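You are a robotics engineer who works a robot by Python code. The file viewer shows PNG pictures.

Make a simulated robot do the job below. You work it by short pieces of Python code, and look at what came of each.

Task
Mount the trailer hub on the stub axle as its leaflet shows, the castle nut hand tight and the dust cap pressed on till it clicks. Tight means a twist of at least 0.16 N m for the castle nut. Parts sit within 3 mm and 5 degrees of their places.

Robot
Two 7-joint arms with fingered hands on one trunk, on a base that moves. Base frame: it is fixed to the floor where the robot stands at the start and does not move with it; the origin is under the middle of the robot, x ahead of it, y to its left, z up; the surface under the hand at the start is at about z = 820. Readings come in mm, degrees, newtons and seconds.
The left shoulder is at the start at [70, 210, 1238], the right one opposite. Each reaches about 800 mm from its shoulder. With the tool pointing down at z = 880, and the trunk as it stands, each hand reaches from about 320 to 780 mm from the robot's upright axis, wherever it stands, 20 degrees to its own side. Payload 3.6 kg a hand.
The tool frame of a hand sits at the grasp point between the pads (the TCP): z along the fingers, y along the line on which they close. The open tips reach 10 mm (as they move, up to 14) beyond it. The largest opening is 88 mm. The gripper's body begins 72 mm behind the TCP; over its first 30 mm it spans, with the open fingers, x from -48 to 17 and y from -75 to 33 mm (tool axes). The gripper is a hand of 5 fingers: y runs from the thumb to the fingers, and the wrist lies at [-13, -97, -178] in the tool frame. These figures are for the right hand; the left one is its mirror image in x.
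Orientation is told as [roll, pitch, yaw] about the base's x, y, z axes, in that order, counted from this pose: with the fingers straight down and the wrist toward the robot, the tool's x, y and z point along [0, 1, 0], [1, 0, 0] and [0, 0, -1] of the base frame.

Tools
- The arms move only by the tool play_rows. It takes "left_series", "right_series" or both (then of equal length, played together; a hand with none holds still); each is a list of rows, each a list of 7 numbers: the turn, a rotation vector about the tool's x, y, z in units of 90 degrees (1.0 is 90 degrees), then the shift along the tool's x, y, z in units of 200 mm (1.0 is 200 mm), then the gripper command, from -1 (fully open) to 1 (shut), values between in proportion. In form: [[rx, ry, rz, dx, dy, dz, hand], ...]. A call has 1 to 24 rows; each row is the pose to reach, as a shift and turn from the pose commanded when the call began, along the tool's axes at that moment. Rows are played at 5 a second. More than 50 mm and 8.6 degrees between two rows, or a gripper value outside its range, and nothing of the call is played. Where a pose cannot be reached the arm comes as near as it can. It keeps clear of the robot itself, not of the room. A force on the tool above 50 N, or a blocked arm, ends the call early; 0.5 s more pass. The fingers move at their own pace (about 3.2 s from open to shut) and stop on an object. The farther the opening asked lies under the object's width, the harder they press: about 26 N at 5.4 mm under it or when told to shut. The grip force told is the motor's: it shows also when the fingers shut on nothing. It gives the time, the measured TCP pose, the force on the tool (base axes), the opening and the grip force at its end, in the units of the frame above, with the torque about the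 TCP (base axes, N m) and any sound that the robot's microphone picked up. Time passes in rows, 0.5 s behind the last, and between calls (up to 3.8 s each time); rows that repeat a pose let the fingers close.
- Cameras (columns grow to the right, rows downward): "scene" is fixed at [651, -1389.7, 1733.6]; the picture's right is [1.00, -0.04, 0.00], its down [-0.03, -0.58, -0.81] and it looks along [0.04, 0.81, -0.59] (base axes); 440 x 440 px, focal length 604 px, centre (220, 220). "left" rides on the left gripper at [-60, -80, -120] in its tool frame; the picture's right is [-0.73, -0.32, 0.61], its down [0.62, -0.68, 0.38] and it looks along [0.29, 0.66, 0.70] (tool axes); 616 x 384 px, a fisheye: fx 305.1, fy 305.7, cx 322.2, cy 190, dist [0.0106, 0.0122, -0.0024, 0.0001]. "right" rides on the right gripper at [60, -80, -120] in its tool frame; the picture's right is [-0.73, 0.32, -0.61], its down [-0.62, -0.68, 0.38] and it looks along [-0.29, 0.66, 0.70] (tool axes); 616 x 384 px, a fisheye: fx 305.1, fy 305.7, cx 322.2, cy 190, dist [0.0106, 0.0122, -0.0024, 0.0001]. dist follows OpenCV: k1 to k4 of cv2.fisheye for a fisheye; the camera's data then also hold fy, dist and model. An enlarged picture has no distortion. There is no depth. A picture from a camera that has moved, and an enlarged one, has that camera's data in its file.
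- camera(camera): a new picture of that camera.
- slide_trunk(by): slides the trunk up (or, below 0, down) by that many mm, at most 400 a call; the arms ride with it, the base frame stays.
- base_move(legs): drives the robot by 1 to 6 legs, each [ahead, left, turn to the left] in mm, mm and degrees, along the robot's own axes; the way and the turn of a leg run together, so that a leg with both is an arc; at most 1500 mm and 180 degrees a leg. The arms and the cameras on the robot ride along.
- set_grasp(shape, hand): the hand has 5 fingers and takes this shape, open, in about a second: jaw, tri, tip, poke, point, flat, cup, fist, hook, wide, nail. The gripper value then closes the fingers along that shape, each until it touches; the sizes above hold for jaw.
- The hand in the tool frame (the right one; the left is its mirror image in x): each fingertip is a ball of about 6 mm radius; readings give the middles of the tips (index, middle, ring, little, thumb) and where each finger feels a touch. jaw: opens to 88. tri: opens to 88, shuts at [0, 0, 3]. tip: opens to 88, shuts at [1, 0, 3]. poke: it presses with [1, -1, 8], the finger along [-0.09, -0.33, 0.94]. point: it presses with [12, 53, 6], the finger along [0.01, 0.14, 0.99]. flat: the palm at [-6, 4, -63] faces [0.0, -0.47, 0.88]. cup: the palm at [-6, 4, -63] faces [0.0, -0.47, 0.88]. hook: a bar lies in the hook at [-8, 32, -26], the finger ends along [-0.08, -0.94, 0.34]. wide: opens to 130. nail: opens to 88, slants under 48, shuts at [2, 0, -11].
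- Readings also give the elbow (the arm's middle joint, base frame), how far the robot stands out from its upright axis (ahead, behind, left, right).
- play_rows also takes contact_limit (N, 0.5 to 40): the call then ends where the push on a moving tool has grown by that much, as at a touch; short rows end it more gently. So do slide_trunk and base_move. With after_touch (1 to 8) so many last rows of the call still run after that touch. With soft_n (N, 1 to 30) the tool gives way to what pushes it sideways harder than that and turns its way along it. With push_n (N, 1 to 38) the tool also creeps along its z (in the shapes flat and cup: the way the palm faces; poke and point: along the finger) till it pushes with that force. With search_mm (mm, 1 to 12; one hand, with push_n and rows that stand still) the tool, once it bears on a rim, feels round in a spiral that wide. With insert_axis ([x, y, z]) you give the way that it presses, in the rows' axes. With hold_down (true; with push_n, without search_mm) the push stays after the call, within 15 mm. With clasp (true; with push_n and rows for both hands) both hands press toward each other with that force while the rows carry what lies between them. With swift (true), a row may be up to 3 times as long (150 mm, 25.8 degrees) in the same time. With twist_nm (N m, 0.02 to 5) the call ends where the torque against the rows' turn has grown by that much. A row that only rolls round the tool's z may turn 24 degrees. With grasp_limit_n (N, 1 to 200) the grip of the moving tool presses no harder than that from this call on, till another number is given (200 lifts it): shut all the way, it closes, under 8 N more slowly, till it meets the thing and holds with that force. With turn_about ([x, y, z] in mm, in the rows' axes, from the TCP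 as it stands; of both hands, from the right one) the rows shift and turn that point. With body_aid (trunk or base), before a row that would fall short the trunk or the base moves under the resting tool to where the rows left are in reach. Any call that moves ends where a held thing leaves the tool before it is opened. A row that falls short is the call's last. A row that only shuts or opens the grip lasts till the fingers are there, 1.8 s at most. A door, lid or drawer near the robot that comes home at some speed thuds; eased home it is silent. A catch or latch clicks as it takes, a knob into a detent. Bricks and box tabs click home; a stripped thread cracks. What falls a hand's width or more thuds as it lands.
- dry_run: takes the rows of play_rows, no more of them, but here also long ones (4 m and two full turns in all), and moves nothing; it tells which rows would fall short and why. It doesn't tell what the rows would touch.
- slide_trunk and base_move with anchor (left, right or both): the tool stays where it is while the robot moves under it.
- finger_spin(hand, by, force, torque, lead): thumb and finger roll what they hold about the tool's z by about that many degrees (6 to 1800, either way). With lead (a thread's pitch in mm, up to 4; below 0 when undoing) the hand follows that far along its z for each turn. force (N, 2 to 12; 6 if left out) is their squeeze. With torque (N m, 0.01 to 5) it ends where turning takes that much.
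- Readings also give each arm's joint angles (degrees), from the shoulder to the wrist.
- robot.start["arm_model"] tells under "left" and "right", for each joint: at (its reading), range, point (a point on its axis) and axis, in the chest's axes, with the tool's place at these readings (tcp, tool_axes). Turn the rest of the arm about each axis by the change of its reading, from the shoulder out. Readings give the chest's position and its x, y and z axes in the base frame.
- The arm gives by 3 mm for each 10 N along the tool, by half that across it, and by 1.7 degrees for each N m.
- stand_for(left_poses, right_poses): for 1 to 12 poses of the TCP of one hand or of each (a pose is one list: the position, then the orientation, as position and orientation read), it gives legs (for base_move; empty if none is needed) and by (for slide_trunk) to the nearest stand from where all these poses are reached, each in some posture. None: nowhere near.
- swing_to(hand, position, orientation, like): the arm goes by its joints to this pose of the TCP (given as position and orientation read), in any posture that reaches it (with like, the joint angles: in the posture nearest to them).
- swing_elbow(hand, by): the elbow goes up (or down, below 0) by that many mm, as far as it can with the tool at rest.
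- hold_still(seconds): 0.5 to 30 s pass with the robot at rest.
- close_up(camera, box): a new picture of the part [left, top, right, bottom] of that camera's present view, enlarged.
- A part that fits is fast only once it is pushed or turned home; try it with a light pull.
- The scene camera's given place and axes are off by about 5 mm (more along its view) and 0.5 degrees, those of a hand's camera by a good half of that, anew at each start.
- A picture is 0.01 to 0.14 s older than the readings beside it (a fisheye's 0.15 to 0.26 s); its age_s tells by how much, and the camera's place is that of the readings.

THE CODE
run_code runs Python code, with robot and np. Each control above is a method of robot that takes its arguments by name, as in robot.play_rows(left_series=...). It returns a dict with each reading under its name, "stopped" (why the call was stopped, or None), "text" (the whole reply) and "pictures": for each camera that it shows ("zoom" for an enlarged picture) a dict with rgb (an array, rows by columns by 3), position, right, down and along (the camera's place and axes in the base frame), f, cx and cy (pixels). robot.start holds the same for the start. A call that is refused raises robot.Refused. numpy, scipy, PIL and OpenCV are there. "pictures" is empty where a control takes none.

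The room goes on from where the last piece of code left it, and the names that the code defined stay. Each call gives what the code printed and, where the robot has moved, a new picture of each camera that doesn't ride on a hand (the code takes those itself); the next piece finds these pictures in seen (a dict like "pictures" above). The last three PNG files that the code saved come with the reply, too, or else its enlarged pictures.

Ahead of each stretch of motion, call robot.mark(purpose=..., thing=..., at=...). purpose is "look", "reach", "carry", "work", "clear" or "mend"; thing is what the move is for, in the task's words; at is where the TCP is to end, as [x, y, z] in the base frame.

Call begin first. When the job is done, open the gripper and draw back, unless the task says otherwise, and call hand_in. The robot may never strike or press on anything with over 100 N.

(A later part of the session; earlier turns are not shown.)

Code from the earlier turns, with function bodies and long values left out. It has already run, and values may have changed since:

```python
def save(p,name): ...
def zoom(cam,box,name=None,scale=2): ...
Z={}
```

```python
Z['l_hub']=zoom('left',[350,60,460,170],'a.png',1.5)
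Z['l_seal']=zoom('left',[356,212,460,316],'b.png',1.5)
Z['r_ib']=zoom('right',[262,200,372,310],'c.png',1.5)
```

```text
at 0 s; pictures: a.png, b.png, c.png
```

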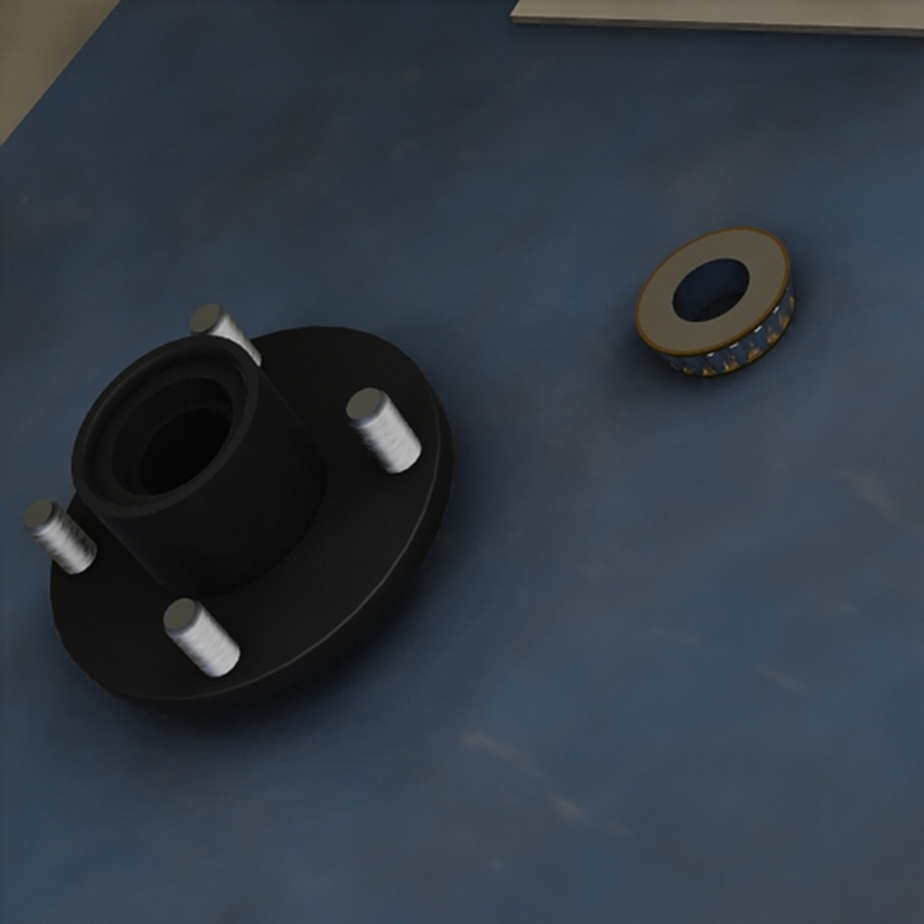

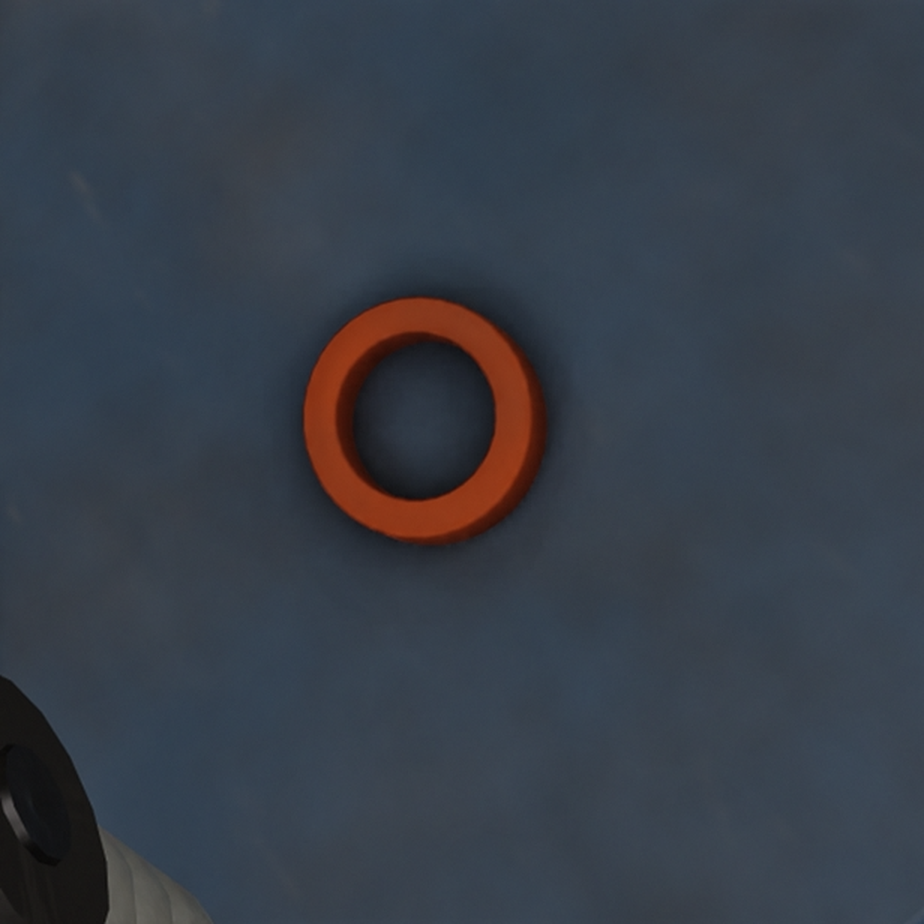

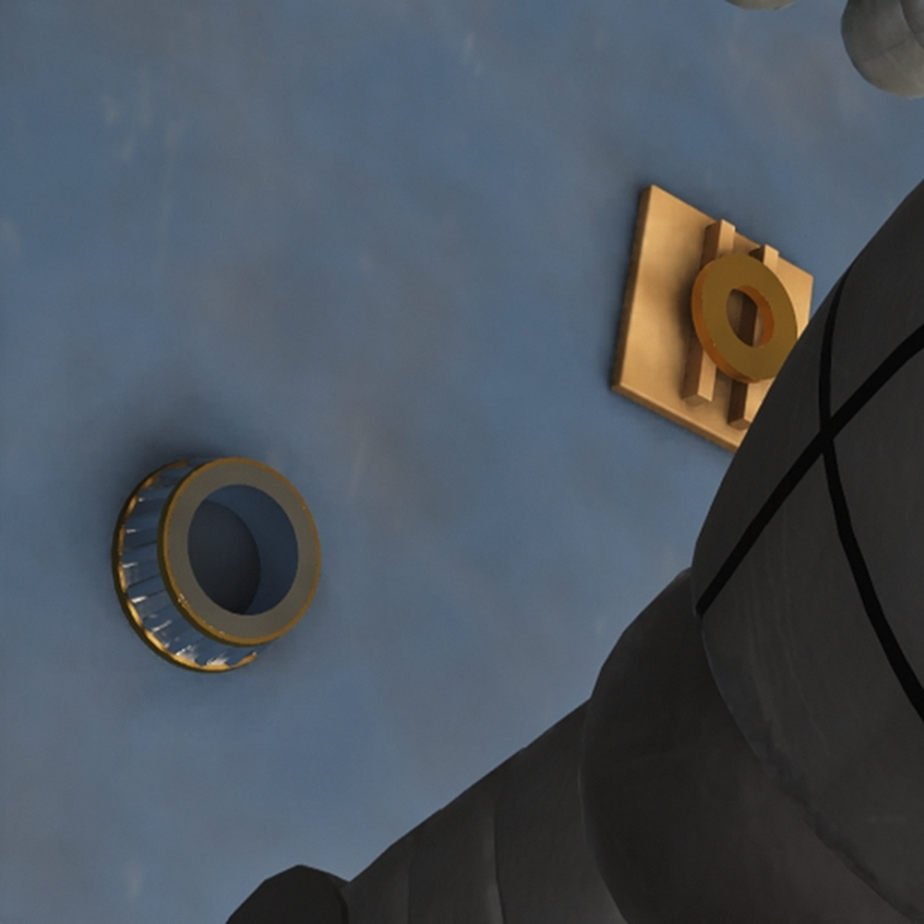

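```python
from scipy.spatial.transform import Rotation as Rot
from scipy.optimize import least_squares
import cv2
def camR(p):
    M=np.array([p['right'],p['down'],p['along']],float).T
    U,_,Vt=np.linalg.svd(M); return U@Vt
CAL={'s':np.zeros(6),'l':np.zeros(6),'r':np.zeros(6)}
def campose(key,cal=None):
    p=Z[key]; c=(cal or CAL)[key[0]]
    R=camR(p); return np.array(p['position'])+R@c[:3], R@Rot.from_rotvec(np.radians(c[3:])).as_matrix()
def SC(key): return 2.0 if key[0]=='s' else 1.5
def proj(key,X,cal=None):
    p=Z[key]; t,R=campose(key,cal); q=(np.atleast_2d(X)-t)@R
    return np.c_[p['f']*q[:,0]/q[:,2]+p['cx'],p['f']*q[:,1]/q[:,2]+p['cy']]*SC(key)
def ray(key,uv,cal=None):
    p=Z[key]; t,R=campose(key,cal); s=SC(key)
    d=R@np.array([(uv[0]/s-p['cx'])/p['f'],(uv[1]/s-p['cy'])/p['f'],1]); return t,d/np.linalg.norm(d)
def onz(key,uv,z):
    t,d=ray(key,uv); return t+d*(z-t[2])/d[2]
OBS={
'ax':[('s_axle',438.5,71.5),('r_axle',764,177),('l_axle',326.5,288)],
'B1':[('s_axle',113,432),('r_axle',173,517),('l_axle',382,737)],
'B2':[('s_axle',628,364),('r_axle',404,138),('l_axle',94,641)],
'B3':[('s_axle',766,681),('r_axle',824,383)],
'B4':[('s_axle',222,758),('r_axle',671,760),('l_axle',651,466)],
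'nut':[('s_axle',231.8,178.3),('r_hub',378.7,807.3),('l_axle',84.2,872.8)],
'S1':[('s_hub',319,189),('r_hub',354,237),('l_hub',180,614)],
'S2':[('s_hub',407,346),('r_hub',552,375),('l_hub',365,403)],
'S3':[('s_hub',708,310),('r_hub',637,293),('l_hub',207,318)],
'ob':[('s_hub',371.5,697),('r_hub',687,613),('l_hub',711,290)],
'seal':[('s_seal',281,203),('l_seal',416,416)],
'ib':[('s_ib',439.5,389),('r_ib',243,550)],
'wash':[('s_wash',439,398),('r_ib',749,316)],
'hub':[('s_hub',516,187),('r_hub',513,229),('l_hub',167,426)],
}
def tri(obs,cal=None):
    A=np.zeros((3,3));b=np.zeros(3)
    for k,u,v in obs:
        t,d=ray(k,(u,v),cal); M=np.eye(3)-np.outer(d,d); A+=M;b+=M@t
    return np.linalg.solve(A,b)
for n,o in OBS.items(): print(n,tri(o).round(1))
def BA(verbose=True):
    names=list(OBS); x0=np.r_[np.zeros(18),np.concatenate([tri(OBS[n]) for n in names])]
    def un(x): return {'s':x[:6],'l':x[6:12],'r':x[12:18]},{n:x[18+3*i:21+3*i] for i,n in enumerate(names)}
    def f(x):
        cal,P=un(x); r=[cal['s']/np.array([4,4,7,.4,.4,.4]),cal['l']/np.array([2,2,3,.25,.25,.25]),cal['r']/np.array([2,2,3,.25,.25,.25])]
        for n in names:
            for k,u,v in OBS[n]:
                t,d=ray(k,(u,v),cal); e=P[n]-t; r.append((e-d*(e@d))/(0.8 if n=='hub' else 0.3))
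        B=np.array([P['B%d'%i] for i in (1,2,3,4)])
        r.append((B[:,2]-B[:,2].mean())/0.1); r.append((B.mean(0)[:2]-P['ax'][:2])/0.1)
        S=np.array([P['S%d'%i] for i in (1,2,3)]); r.append((S[:,2]-S[:,2].mean())/0.1)
        return np.concatenate(r)
    s=least_squares(f,x0); cal,P=un(s.x)
    cov=np.linalg.inv(s.jac.T@s.jac); sd=np.sqrt(np.diag(cov)); _,SD=un(sd)
    if verbose:
        print('cost',s.cost); 
        for k in cal: print(k,cal[k].round(2))
        for n in P: print(n,P[n].round(1),SD[n].round(1),[(k,(proj(k,P[n],cal)[0]-[u,v]).round(1).tolist()) for k,u,v in OBS[n]])
    return cal,P
cal,P=BA(); CAL.update(cal)
```

```text
ax [ 702.2 -211.7  958.4]
B1 [ 636.9 -168.5  839.8]
B2 [ 745.3 -147.2  840.3]
B3 [ 763.6 -257.6  839. ]
B4 [ 658.6 -277.6  839.2]
nut [662.3 -77.7 842.4]
S1 [815.7  63.4 881.8]
S2 [829.9  -5.5 881. ]
S3 [899.4   7.7 880.7]
ob [817.  -88.  841.6]
seal [574.8 152.3 838.6]
ib [ 638.7 -399.9  841.2]
wash [ 776.1 -502.7  840.2]
hub [857.3  35.7 897.8]
cost 13.359179437697838
s [ 4.27 -2.44  1.83  0.05  0.4  -0.51]
l [ 0.05  0.71 -5.23 -0.12  0.09  0.02]
r [-0.62  0.13  4.2  -0.17  0.26  0.46]
ax [ 708.1 -214.5  957.6] [2.2 1.7 2.5] [('s_axle', [-0.6, -0.9]), ('r_axle', [-0.4, 0.2]), ('l_axle', [0.2, 0.4])]
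B1 [ 642.8 -170.3  838.7] [2.  1.7 3. ] [('s_axle', [0.8, -0.6]), ('r_axle', [-1.2, 0.4]), ('l_axle', [0.5, -0.8])]
B2 [ 752.3 -149.3  838.8] [2.4 1.8 3. ] [('s_axle', [0.5, 0.1]), ('r_axle', [-0.7, 0.1]), ('l_axle', [0.1, -0.4])]
B3 [ 773.4 -258.7  838.8] [2.4 1.9 3. ] [('s_axle', [0.8, 0.4]), ('r_axle', [-0.4, 0.3])]
B4 [ 663.9 -279.8  838.8] [2.1 1.8 3. ] [('s_axle', [0.5, -0.1]), ('r_axle', [0.4, 0.2]), ('l_axle', [-0.0, 0.3])]
nut [669.1 -78.9 840.1] [2.2 1.8 3. ] [('s_axle', [0.4, -0.0]), ('r_hub', [-0.2, -0.2]), ('l_axle', [0.4, 0.0])]
S1 [825.7  63.9 878.3] [2.7 2.2 3. ] [('s_hub', [0.2, -0.4]), ('r_hub', [-0.0, 0.1]), ('l_hub', [0.2, 0.0])]
S2 [839.2  -6.3 878.3] [2.7 2.  3. ] [('s_hub', [-0.3, -0.3]), ('r_hub', [0.8, 0.3]), ('l_hub', [-0.3, 0.9])]
S3 [909.4   6.9 878.3] [3.  2.1 3. ] [('s_hub', [-0.9, 1.2]), ('r_hub', [0.3, -0.4]), ('l_hub', [-0.6, -0.1])]
ob [825.2 -89.8 839.6] [2.6 1.9 3.1] [('s_hub', [0.5, -0.4]), ('r_hub', [-0.0, 0.0]), ('l_hub', [0.4, 0.2])]
seal [582.1 156.6 833.3] [2.2 2.4 3.4] [('s_seal', [-0.6, 0.3]), ('l_seal', [-0.6, -0.5])]
ib [ 647.2 -399.9  840.8] [2.  2.1 2.9] [('s_ib', [-0.6, 0.3]), ('r_ib', [0.2, -0.6])]
wash [ 784.2 -503.8  840.7] [2.4 2.5 2.9] [('s_wash', [-0.5, 0.4]), ('r_ib', [0.1, -0.4])]
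hub [867.4  35.5 894.9] [3.  2.2 3. ] [('s_hub', [-1.6, -0.3]), ('r_hub', [1.7, 2.0]), ('l_hub', [-2.6, 0.6])]
at 0 s; pictures: none, as the robot has not moved
```

```python
def rad(key,uv,c):  # radius of a point on a level circle with centre c
    return np.linalg.norm(onz(key,uv,c[2])[:2]-c[:2])
def sil(key,uv,c):  # distance of a ray from the vertical axis through c, and height there
    t,d=ray(key,uv); s=((c[:2]-t[:2])@d[:2])/(d[:2]@d[:2]); q=t+s*d
    return round(np.linalg.norm(q[:2]-c[:2]),2),round(q[2],1)
def frontz(key,uv,c,r):
    t,d=ray(key,uv); a=d[:2]@d[:2]; e=t[:2]-c[:2]; b=2*e@d[:2]; cc=e@e-r*r
    s=(-b-np.sqrt(b*b-4*a*cc))/(2*a); return round((t+s*d)[2],1)
A=P['ax']
for n,uv in [('thread',(398,130)),('thread',(479,130)),('j1',(390,230)),('j1',(485,230)),('j2',(369,410)),('j2',(503,410)),('sealseat',(352,460)),('sealseat',(518,460)),('boss',(316,500)),('boss',(552,500))]: print(n,sil('s_axle',uv,A))
print('thread base',frontz('s_axle',(437,200),A,8),'j1 bottom',frontz('s_axle',(437,296),A,9.5),'j2 base',frontz('s_axle',(435,475),A,13.5),'seat top',frontz('s_axle',(435,491),A,17),'seat base',frontz('s_axle',(435,526),A,17),'boss top',frontz('s_axle',(435,548),A,24),'boss base',frontz('s_axle',(435,640),A,24))
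c=P['seal']; print('seal',sil('s_seal',(179,205),c),sil('s_seal',(384,205),c),sil('s_seal',(209,204),c),frontz('s_seal',(282,285),c,24.5))
c=P['ib']; print('ib',sil('s_ib',(333,392),c),sil('s_ib',(548,392),c),sil('s_ib',(318,455),c),sil('s_ib',(564,455),c),sil('s_ib',(365,390),c),frontz('s_ib',(442,538),c,22.8))
c=P['ob']; print('ob',sil('s_hub',(283,697),c),sil('s_hub',(461,699),c),sil('s_hub',(328,696),c),sil('s_hub',(294,755),c),frontz('s_hub',(368,794),c,17))
c=P['wash']; print('wash',sil('s_wash',(341,398),c),sil('s_wash',(537,402),c),sil('s_wash',(390,398),c),frontz('s_wash',(436,487),c,17))
c=P['hub']; print('hub',sil('s_hub',(391,187),c),sil('s_hub',(642,192),c),sil('s_hub',(405,185),c),sil('s_hub',(434,200),c),sil('s_hub',(241,340),c),frontz('s_hub',(503,404),c,29),frontz('s_hub',(500,479),c,62),frontz('s_hub',(500,514),c,62))
c=P['nut']; print('nut corners',[onz('s_axle',uv,823).round(1) for uv in [(179,263),(246,274),(300,247)]], frontz('s_axle',(246,234),c,14.5),frontz('s_axle',(246,274),c,14.5))
print('washer rest',[onz('s_wash',uv,827).round(1) for uv in [(227,354),(548,302),(650,537),(317,598)]])
print('rails',[onz('s_wash',uv,836).round(1) for uv in [(279,397),(286,416),(561,351),(569,369),(302,463),(310,482),(589,415),(597,433)]])
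for z in (855,860,865,870):
    c=onz('s_cap',(455,364),z); print('cap',c.round(1),sil('s_cap',(296,365),c),sil('s_cap',(610,390),c),sil('s_cap',(285,520),c),sil('s_cap',(594,535),c),frontz('s_cap',(440,646),c,25))
Z['s_full']=robot.camera(camera='scene')['pictures']['scene']
print('leaflet base',onz('s_full',(255*2,235*2),823),onz('s_full',(359*2,349*2),823))
for z in (1000,1030,1060,1090): print(onz('s_full',(316*2,129*2),z))
print('table',[onz('s_full',(2*u,2*v),823).round() for u,v in [(121,144),(181,438),(312,125)]])
```

```text
thread (np.float64(7.74), np.float64(943.6))
thread (np.float64(8.2), np.float64(943.8))
j1 (np.float64(9.21), np.float64(919.6))
j1 (np.float64(9.67), np.float64(919.8))
j2 (np.float64(13.27), np.float64(875.3))
j2 (np.float64(13.84), np.float64(875.6))
sealseat (np.float64(16.69), np.float64(862.7))
sealseat (np.float64(17.06), np.float64(863.1))
boss (np.float64(24.03), np.float64(852.6))
boss (np.float64(24.15), np.float64(853.2))
thread base 932.4 j1 bottom 910.3 j2 base 869.0 seat top 867.6 seat base 858.8 boss top 858.5 boss base 835.1
seal (np.float64(24.92), np.float64(834.1)) (np.float64(25.48), np.float64(832.0)) (np.float64(17.55), np.float64(833.9)) 824.5
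ib (np.float64(19.44), np.float64(841.2)) (np.float64(20.05), np.float64(839.8)) (np.float64(22.59), np.float64(825.8)) (np.float64(22.9), np.float64(824.1)) (np.float64(13.56), np.float64(841.3)) 825.0
ob (np.float64(19.51), np.float64(838.3)) (np.float64(19.52), np.float64(840.5)) (np.float64(9.65), np.float64(839.1)) (np.float64(16.43), np.float64(822.9)) 825.4
wash (np.float64(16.81), np.float64(839.2)) (np.float64(16.97), np.float64(842.0)) (np.float64(8.36), np.float64(839.9)) 836.5
hub (np.float64(28.26), np.float64(893.1)) (np.float64(29.2), np.float64(896.0)) (np.float64(25.08), np.float64(893.8)) (np.float64(18.21), np.float64(890.2)) (np.float64(61.13), np.float64(850.6)) 854.2 854.8 845.4
nut corners [array([657.1, -86.6, 823. ]), array([671.8, -91.2, 823. ]), array([683.9, -81.2, 823. ])] 835.0 824.3
washer rest [array([ 749.8, -478.3,  827. ]), array([ 808. , -467.2,  827. ]), array([ 819.4, -524.6,  827. ]), array([ 760.9, -536.8,  827. ])]
rails [array([ 757.2, -498. ,  836. ]), array([ 758. , -502.6,  836. ]), array([ 807.5, -488.4,  836. ]), array([ 808.4, -492.9,  836. ]), array([ 759.9, -513.9,  836. ]), array([ 760.9, -518.4,  836. ]), array([ 810.6, -504.1,  836. ]), array([ 811.5, -508.4,  836. ])]
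cap [ 825.7 -664.8  855. ] (np.float64(24.16), np.float64(850.0)) (np.float64(23.83), np.float64(855.5)) (np.float64(23.45), np.float64(813.0)) (np.float64(24.48), np.float64(821.2)) 819.2
cap [ 824.7 -668.9  860. ] (np.float64(24.03), np.float64(855.0)) (np.float64(23.69), np.float64(860.5)) (np.float64(23.31), np.float64(818.2)) (np.float64(24.34), np.float64(826.4)) 824.6
cap [ 823.8 -673.   865. ] (np.float64(23.89), np.float64(860.0)) (np.float64(23.56), np.float64(865.5)) (np.float64(23.18), np.float64(823.5)) (np.float64(24.2), np.float64(831.6)) 829.9
cap [ 822.8 -677.1  870. ] (np.float64(23.75), np.float64(865.1)) (np.float64(23.42), np.float64(870.5)) (np.float64(23.05), np.float64(828.7)) (np.float64(24.06), np.float64(836.8)) 835.3
leaflet base [ 805.53561072 -190.27853711  823.        ] [ 979.22564787 -571.82211066  823.        ]
[ 979.3777347    33.88808057 1000.        ]
[ 966.14475827  -24.14522281 1030.        ]
[ 952.91178185  -82.17852619 1060.        ]
[ 939.67880543 -140.21182957 1090.        ]
table [array([431., 289., 823.]), array([ 626., -762.,  823.]), array([1049.,  405.,  823.])]
at 0 s; pictures: none, as the robot has not moved
```

```python
R0=np.array([[0,1,0],[1,0,0],[0,0,-1]],float).T
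def o2R(o): return Rot.from_euler('xyz',o,degrees=True).as_matrix()@R0
def R2o(R): return Rot.from_matrix(R@R0.T).as_euler('xyz',degrees=True)
AM=robot.start['arm_model']
def fk(hand,q):
    m=AM[hand]; R=np.eye(3); t=np.zeros(3); el=None
    for i in range(7):
        a=np.array(m['axis'][i]); a/=np.linalg.norm(a); p=np.array(m['point'][i])
        if i==3: el=R@p+t
        Ri=Rot.from_rotvec(a*np.radians(q[i]-m['at'][i])).as_matrix()
        t=t+R@(p-Ri@p); R=R@Ri
    return R@np.array(m['tcp'])+t, R@np.array(m['tool_axes']).T, el
def ik(hand,pos,R,base,cz=1239,q0=None):
    Rb=Rot.from_euler('z',base[2],degrees=True).as_matrix()
    p=Rb.T@(np.array(pos)-[base[0],base[1],cz]); Rt=Rb.T@R
    rg=np.array(AM[hand]['range']); mid=rg.mean(1); hw=(rg[:,1]-rg[:,0])/2
    def f(q):
        a,b,_=fk(hand,q); return np.r_[(a-p),200*Rot.from_matrix(b@Rt.T).as_rotvec(),1.0*((q-mid)/hw)**3]
    q0=np.clip(AM[hand]['at'] if q0 is None else q0,rg[:,0]+1,rg[:,1]-1)
    s=least_squares(f,q0,bounds=(rg[:,0],rg[:,1]),max_nfev=200)
    return s.x,np.linalg.norm(s.fun[:6]),fk(hand,s.x)[2]
H=10.8
LP=[[582,157,832,-28,0,H],[708,-214,975,-28,0,H],[708,-214,865,-28,0,H],[867,35,880,0,0,H],[708,-214,1030,0,0,H],[825,-90,835,0,0,H],[669,-79,833,0,0,H],[708,-214,945,0,0,H]]
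RP=[[647,-400,835,0,0,H],[708,-214,985,0,0,H],[784,-504,842,0,0,H+60],[708,-214,975,0,0,H+60],[825,-669,848,0,0,H],[708,-214,1000,0,0,H]]
print(robot.stand_for(left_poses=LP,right_poses=RP)['text'])
for d in (480,520):
    base=(708-d*np.cos(np.radians(H)),-214-d*np.sin(np.radians(H)),H); print(base)
    for h,L in (('left',LP),('right',RP)):
        for p in L:
            q,e,el=ik(h,p[:3],o2R(p[3:]),base); print(h,p,q.round(),round(e,1),el.round())
for z in (200,300,400): print(onz('s_full',(150,680),z).round(),onz('s_full',(130,604),z).round())
zoom('scene',[50,30,170,150],'a.png')
zoom('scene',[0,220,220,440],'b.png')
```

```text
legs: [[300.0, -300.0, 0.0]]
by: 0.0
(np.float64(236.50211965022942), np.float64(-303.9430310011478), 10.8)
left [582, 157, 832, -28, 0, 10.8] [ 52.  81. -98.  92. -18.  12. 128.] 0.0 [124. 510. -49.]
left [708, -214, 975, -28, 0, 10.8] [ 72.  38. -92. 119.  32. -59. 104.] 0.0 [314. 377. -80.]
left [708, -214, 865, -28, 0, 10.8] [ 41.  33. -73. 107.  18. -54.  87.] 0.0 [ 252.  355. -199.]
left [867, 35, 880, 0, 0, 10.8] [ 65.  30. -77.  59.  48. -47.  39.] 0.0 [ 323.  338. -114.]
left [708, -214, 1030, 0, 0, 10.8] [ 115.   14. -122.  114.   63.  -64.  109.] 0.0 [347. 262. 117.]
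left [825, -90, 835, 0, 0, 10.8] [ 61.  24. -87.  72.  32. -54.  66.] 0.0 [ 324.  310. -137.]
left [669, -79, 833, 0, 0, 10.8] [ 57.  45. -95. 112.  18. -67.  86.] 0.0 [ 264.  408. -132.]
left [708, -214, 945, 0, 0, 10.8] [ 100.   14. -123.  110.   49.  -67.  113.] 0.0 [369. 260.  39.]
right [647, -400, 835, 0, 0, 10.8] [-66. 147.  14. 132.   8. -45. 141.] 58.7 [ 317. -371.   82.]
right [708, -214, 985, 0, 0, 10.8] [-66. 147.  53. 125.  49. -51. 108.] 76.7 [ 320. -357.   95.]
right [784, -504, 842, 0, 0, 70.8] [-66. 147.   1.  94.  61.  25.  32.] 37.0 [ 314. -377.   79.]
right [708, -214, 975, 0, 0, 70.8] [-66. 147.  47. 116.  67. -16.  39.] 47.7 [ 320. -359.   92.]
right [825, -669, 848, 0, 0, 10.8] [ 28.  70. -50.  82.  65. -32.  14.] 0.0 [ 143. -491. -101.]
right [708, -214, 1000, 0, 0, 10.8] [-66. 147.  55. 124.  52. -53. 106.] 70.8 [ 320. -357.   96.]
(np.float64(197.21062962108186), np.float64(-311.4382835845768), 10.8)
left [582, 157, 832, -28, 0, 10.8] [  62.   75. -106.   85.  -19.   14.  132.] 0.0 [156. 500. -56.]
left [708, -214, 975, -28, 0, 10.8] [ 71.  36. -89. 110.  37. -55.  97.] 0.0 [319. 367. -84.]
left [708, -214, 865, -28, 0, 10.8] [ 45.  30. -73.  98.  23. -50.  83.] 0.0 [ 269.  342. -192.]
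left [867, 35, 880, 0, 0, 10.8] [ 66.  18. -69.  35.  53. -43.  22.] 0.0 [ 346.  277. -112.]
left [708, -214, 1030, 0, 0, 10.8] [ 111.   15. -120.  105.   64.  -63.  101.] 0.0 [354. 267.  96.]
left [825, -90, 835, 0, 0, 10.8] [ 61.  17. -81.  57.  35. -50.  55.] 0.0 [ 333.  275. -142.]
left [669, -79, 833, 0, 0, 10.8] [ 58.  42. -93. 103.  22. -63.  82.] 0.0 [ 277.  394. -130.]
left [708, -214, 945, 0, 0, 10.8] [  96.   15. -119.  101.   49.  -65.  103.] 0.0 [369. 267.  19.]
right [647, -400, 835, 0, 0, 10.8] [-66. 147.  17. 126.  11. -41. 137.] 59.6 [ 317. -370.   82.]
right [708, -214, 985, 0, 0, 10.8] [-66. 147.  52. 119.  50. -46. 104.] 84.8 [ 320. -358.   94.]
right [784, -504, 842, 0, 0, 70.8] [-66. 147.   4.  91.  54.  23.  40.] 54.2 [ 315. -375.   80.]
right [708, -214, 975, 0, 0, 70.8] [-66. 147.  46. 110.  79. -14.  26.] 62.1 [ 320. -359.   92.]
right [825, -669, 848, 0, 0, 10.8] [-66. 133.   3.  85. -40.  -8. 172.] 38.8 [ 269. -435.   59.]
right [708, -214, 1000, 0, 0, 10.8] [-66. 147.  54. 119.  53. -48. 102.] 78.8 [ 320. -357.   95.]
[244.  58. 200.] [179. 245. 200.]
[270. -36. 300.] [210. 139. 300.]
[ 297. -131.  400.] [242.  33. 400.]
at 0 s; pictures: scene, a.png, b.png
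```

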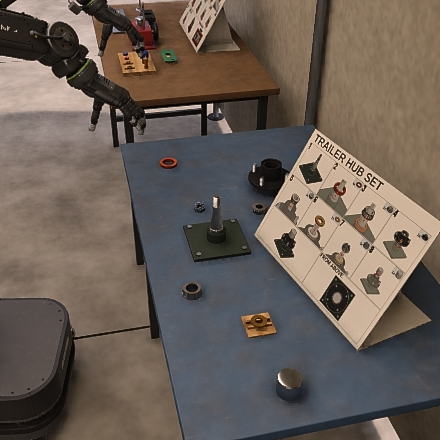

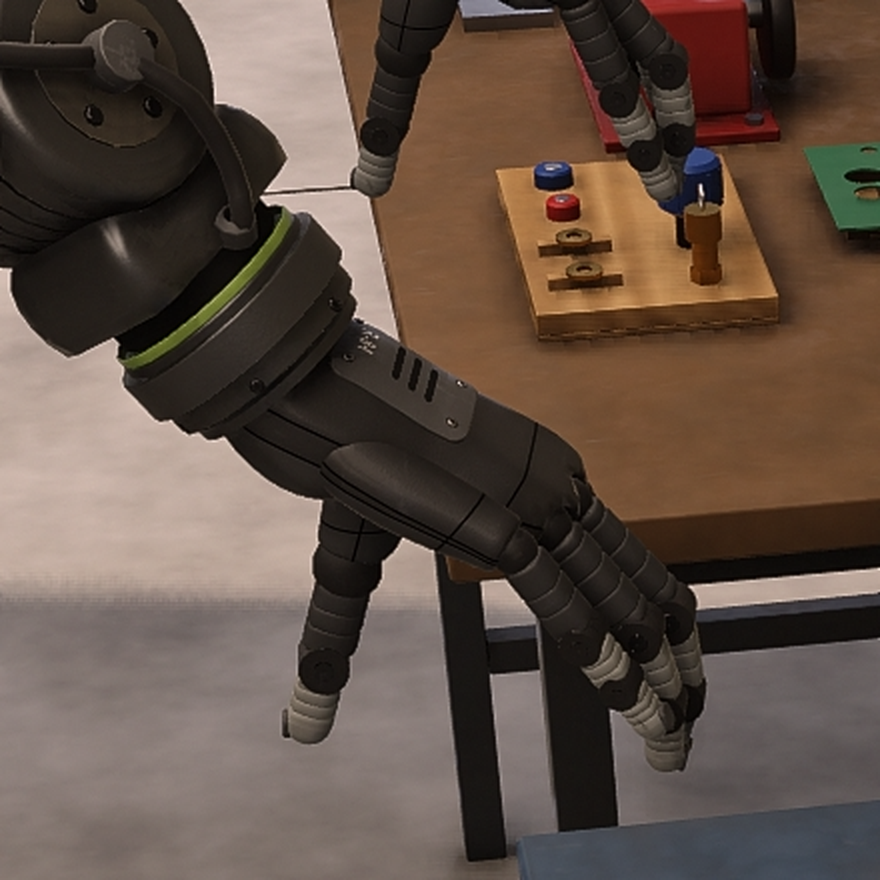

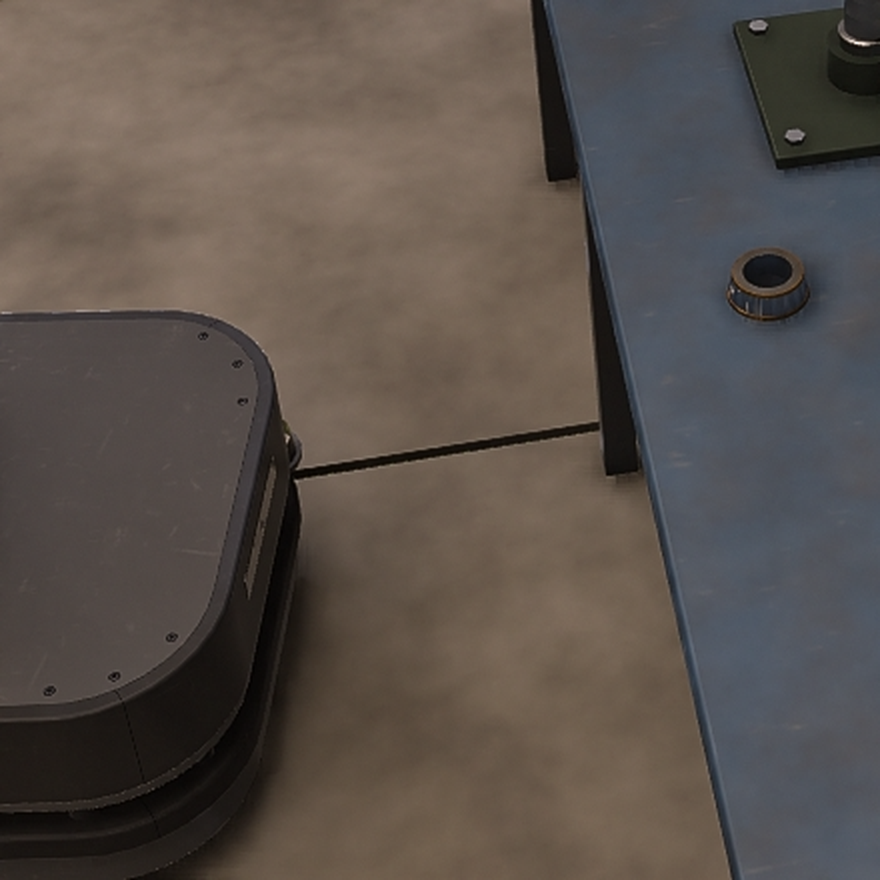

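```python
ST=dict(robot.start)
def upd(r):
    for k,v in r.items():
        if k not in('pictures',): ST[k]=v
    return r
robot.mark(purpose='reach',thing='stub axle and its parts',at=[675,-114,1178])
r=upd(robot.base_move(legs=[[200,-326,11.1]])); print(r['text'])
for c in ['left','right']:
    save(robot.camera(camera=c)['pictures'][c],c+'.png')
```

```text
clock: 2.5
left_position: [678.5, -101.8, 1178.5]
left_orientation: [0.0, 0.0, 11.1]
left_wrist_force: [-0.3, 0.5, 0.3]
left_wrist_torque: [-0.02, -0.01, 0.01]
left_opening: 87.7
left_gripper_force: 0.0
left_shape: jaw
left_fingertips: [[-5.5, 47.9, 1.9], [8.6, 50.3, 3.7], [23.2, 50.2, -0.1], [36.5, 47.5, -16.6], [-0.1, -49.9, 1.0]]
left_joint angles: [119.2, 42.6, -99.0, 121.7, 77.4, -81.0, 80.5]
left_elbow: [434.5, 147.7, 1354.4]
right_position: [771.7, -464.7, 1163.3]
right_orientation: [0.1, 0.1, 11.2]
right_wrist_force: [-0.3, -0.4, -0.3]
right_wrist_torque: [-0.03, 0.02, 0.02]
right_opening: 87.6
right_gripper_force: 0.1
right_shape: jaw
right_fingertips: [[4.9, 49.1, 1.5], [-9.0, 49.7, 3.4], [-23.8, 49.8, 0.4], [-35.8, 47.5, -15.3], [0.7, -50.1, 0.9]]
right_joint angles: [-18.4, 133.6, 19.2, 119.1, 92.5, -41.1, 56.6]
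right_elbow: [475.4, -684.1, 1437.8]
trunk travel left (down, up): [-774.0, 166.0]
robot x, y, heading: [228.2, -297.4, 11.0]
stands out: [564.0, 267.0, 464.0, 503.0]
chest position: [233.0, -297.6, 1238.1]
chest axes: [[0.9813, 0.1927, -0.0015], [-0.1927, 0.9813, -0.0013], [0.0013, 0.0015, 1.0]]
at 3 s; pictures: scene, left.png, right.png
```

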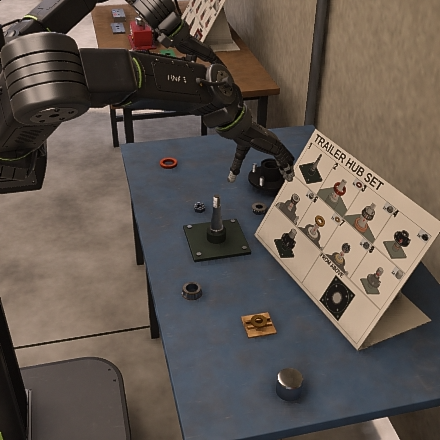

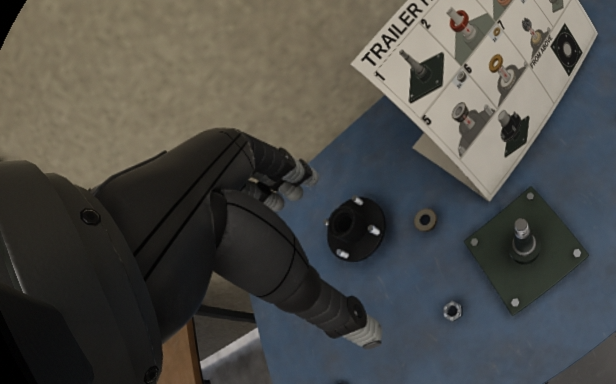

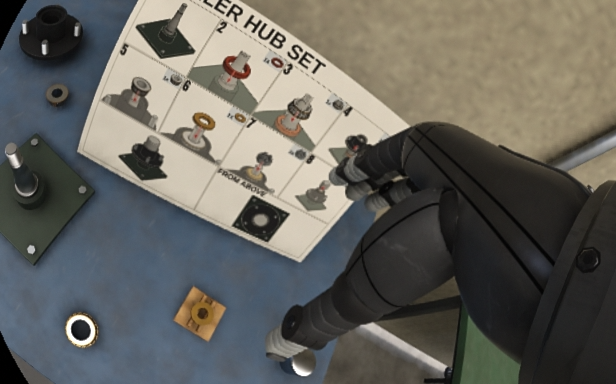

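```python
Z['l2_axle']=zoom('left',[460,185,592,317],'a.png',1.5)
Z['l2_hub']=zoom('left',[322,185,470,333],'b.png',1.5)
Z['r2_wash']=zoom('right',[60,230,230,380],'c.png',1.5)
for k in ['l2_axle','l2_hub','r2_wash']:
    print(k,{n:proj(k,P[n])[0].round().tolist() for n in P if (abs(proj(k,P[n])[0]-462)<462).all()})
```

```text
l2_axle {'ax': [330.0, 269.0], 'B1': [332.0, 633.0], 'B2': [81.0, 337.0], 'B3': [374.0, 150.0], 'B4': [719.0, 433.0]}
l2_hub {'B2': [901.0, 328.0], 'nut': [783.0, 746.0], 'S1': [96.0, 360.0], 'S2': [268.0, 230.0], 'S3': [178.0, 68.0], 'ob': [579.0, 189.0], 'hub': [109.0, 195.0]}
r2_wash {'ib': [243.0, 520.0], 'wash': [814.0, 362.0]}
at 3 s; pictures: a.png, b.png, c.png
```

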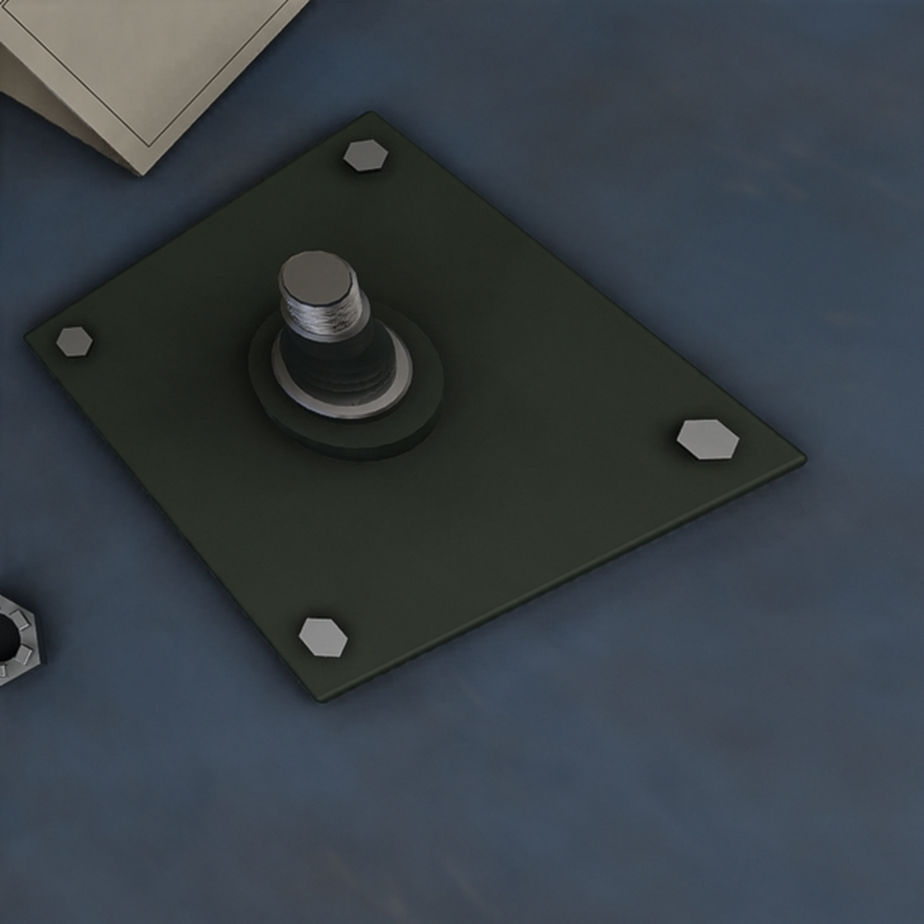

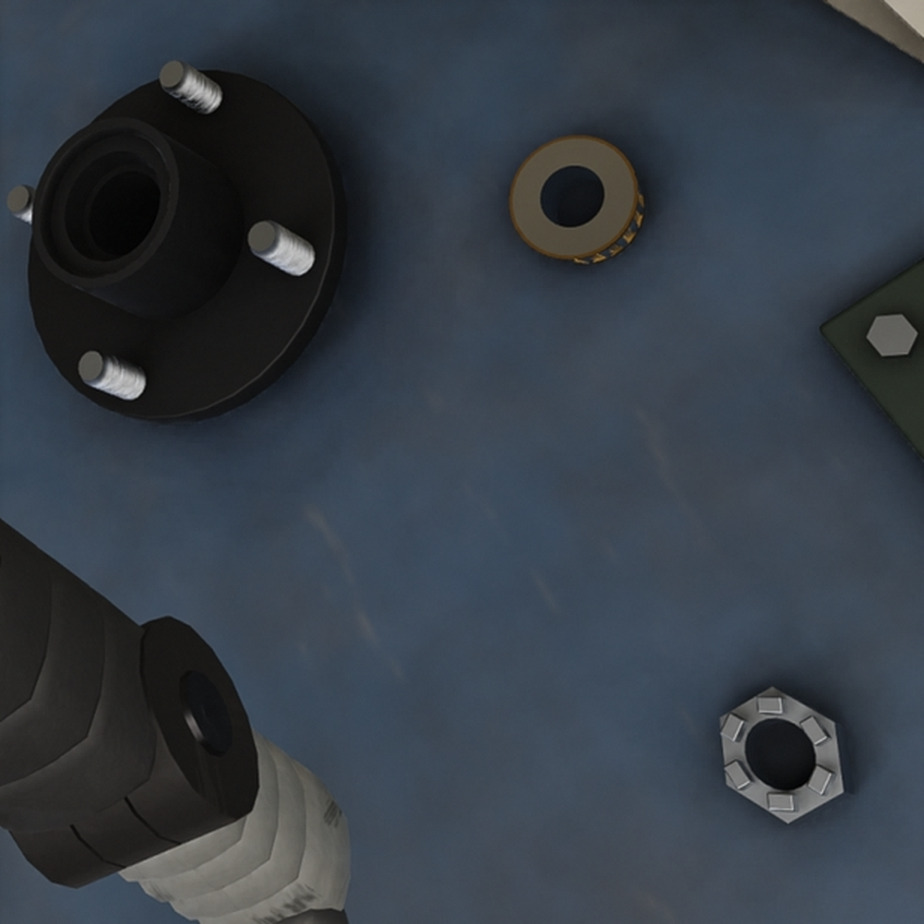

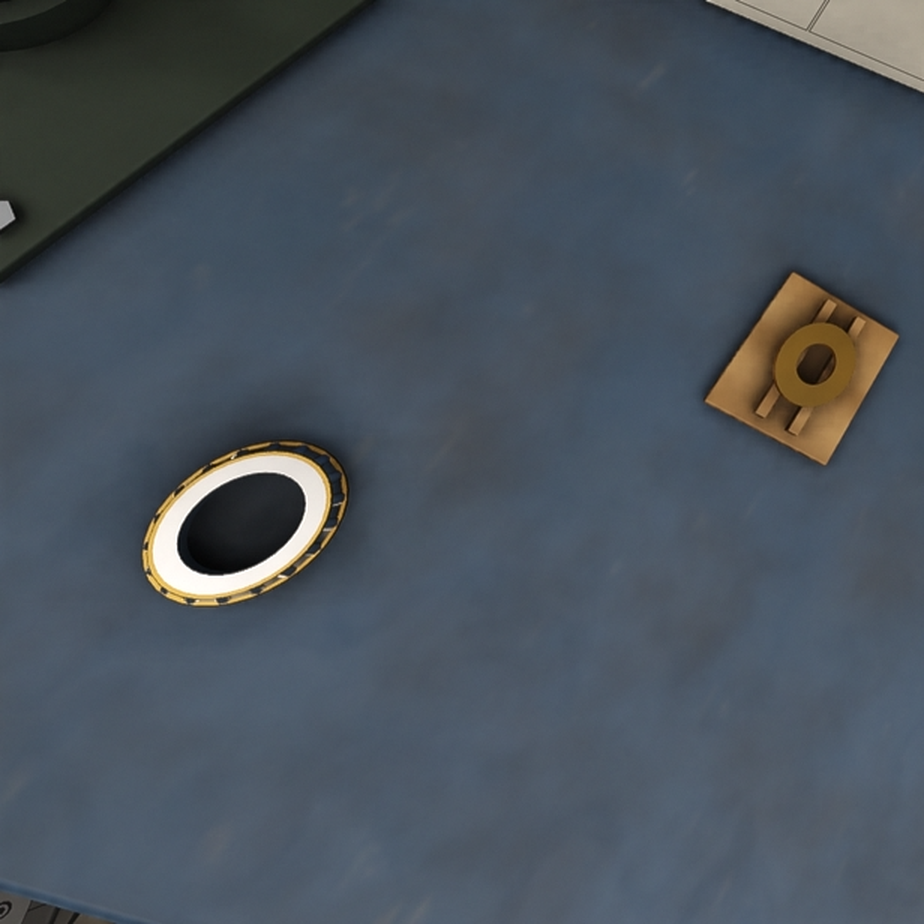

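```python
Z['r2_axle']=zoom('right',[0,130,110,265],'a.png',1.5)
Z['r2_hub']=zoom('right',[10,2,115,112],'b.png',1.5)
Z['r2_cap']=zoom('right',[170,270,330,384],'c.png',1.5)
for k in ['r2_axle','r2_hub','r2_cap']:
    print(k,{n:proj(k,P[n])[0].round().tolist() for n in P if (abs(proj(k,P[n])[0]-462)<462).all()})
```

```text
r2_axle {'ax': [167.0, 205.0], 'B2': [386.0, 187.0], 'B3': [760.0, 416.0], 'B4': [349.0, 706.0]}
r2_hub {'nut': [19.0, 917.0], 'S1': [234.0, 600.0], 'S2': [372.0, 701.0], 'S3': [494.0, 683.0], 'ob': [469.0, 856.0], 'hub': [368.0, 620.0]}
r2_cap {'wash': [271.0, 339.0]}
at 3 s; pictures: a.png, b.png, c.png
```

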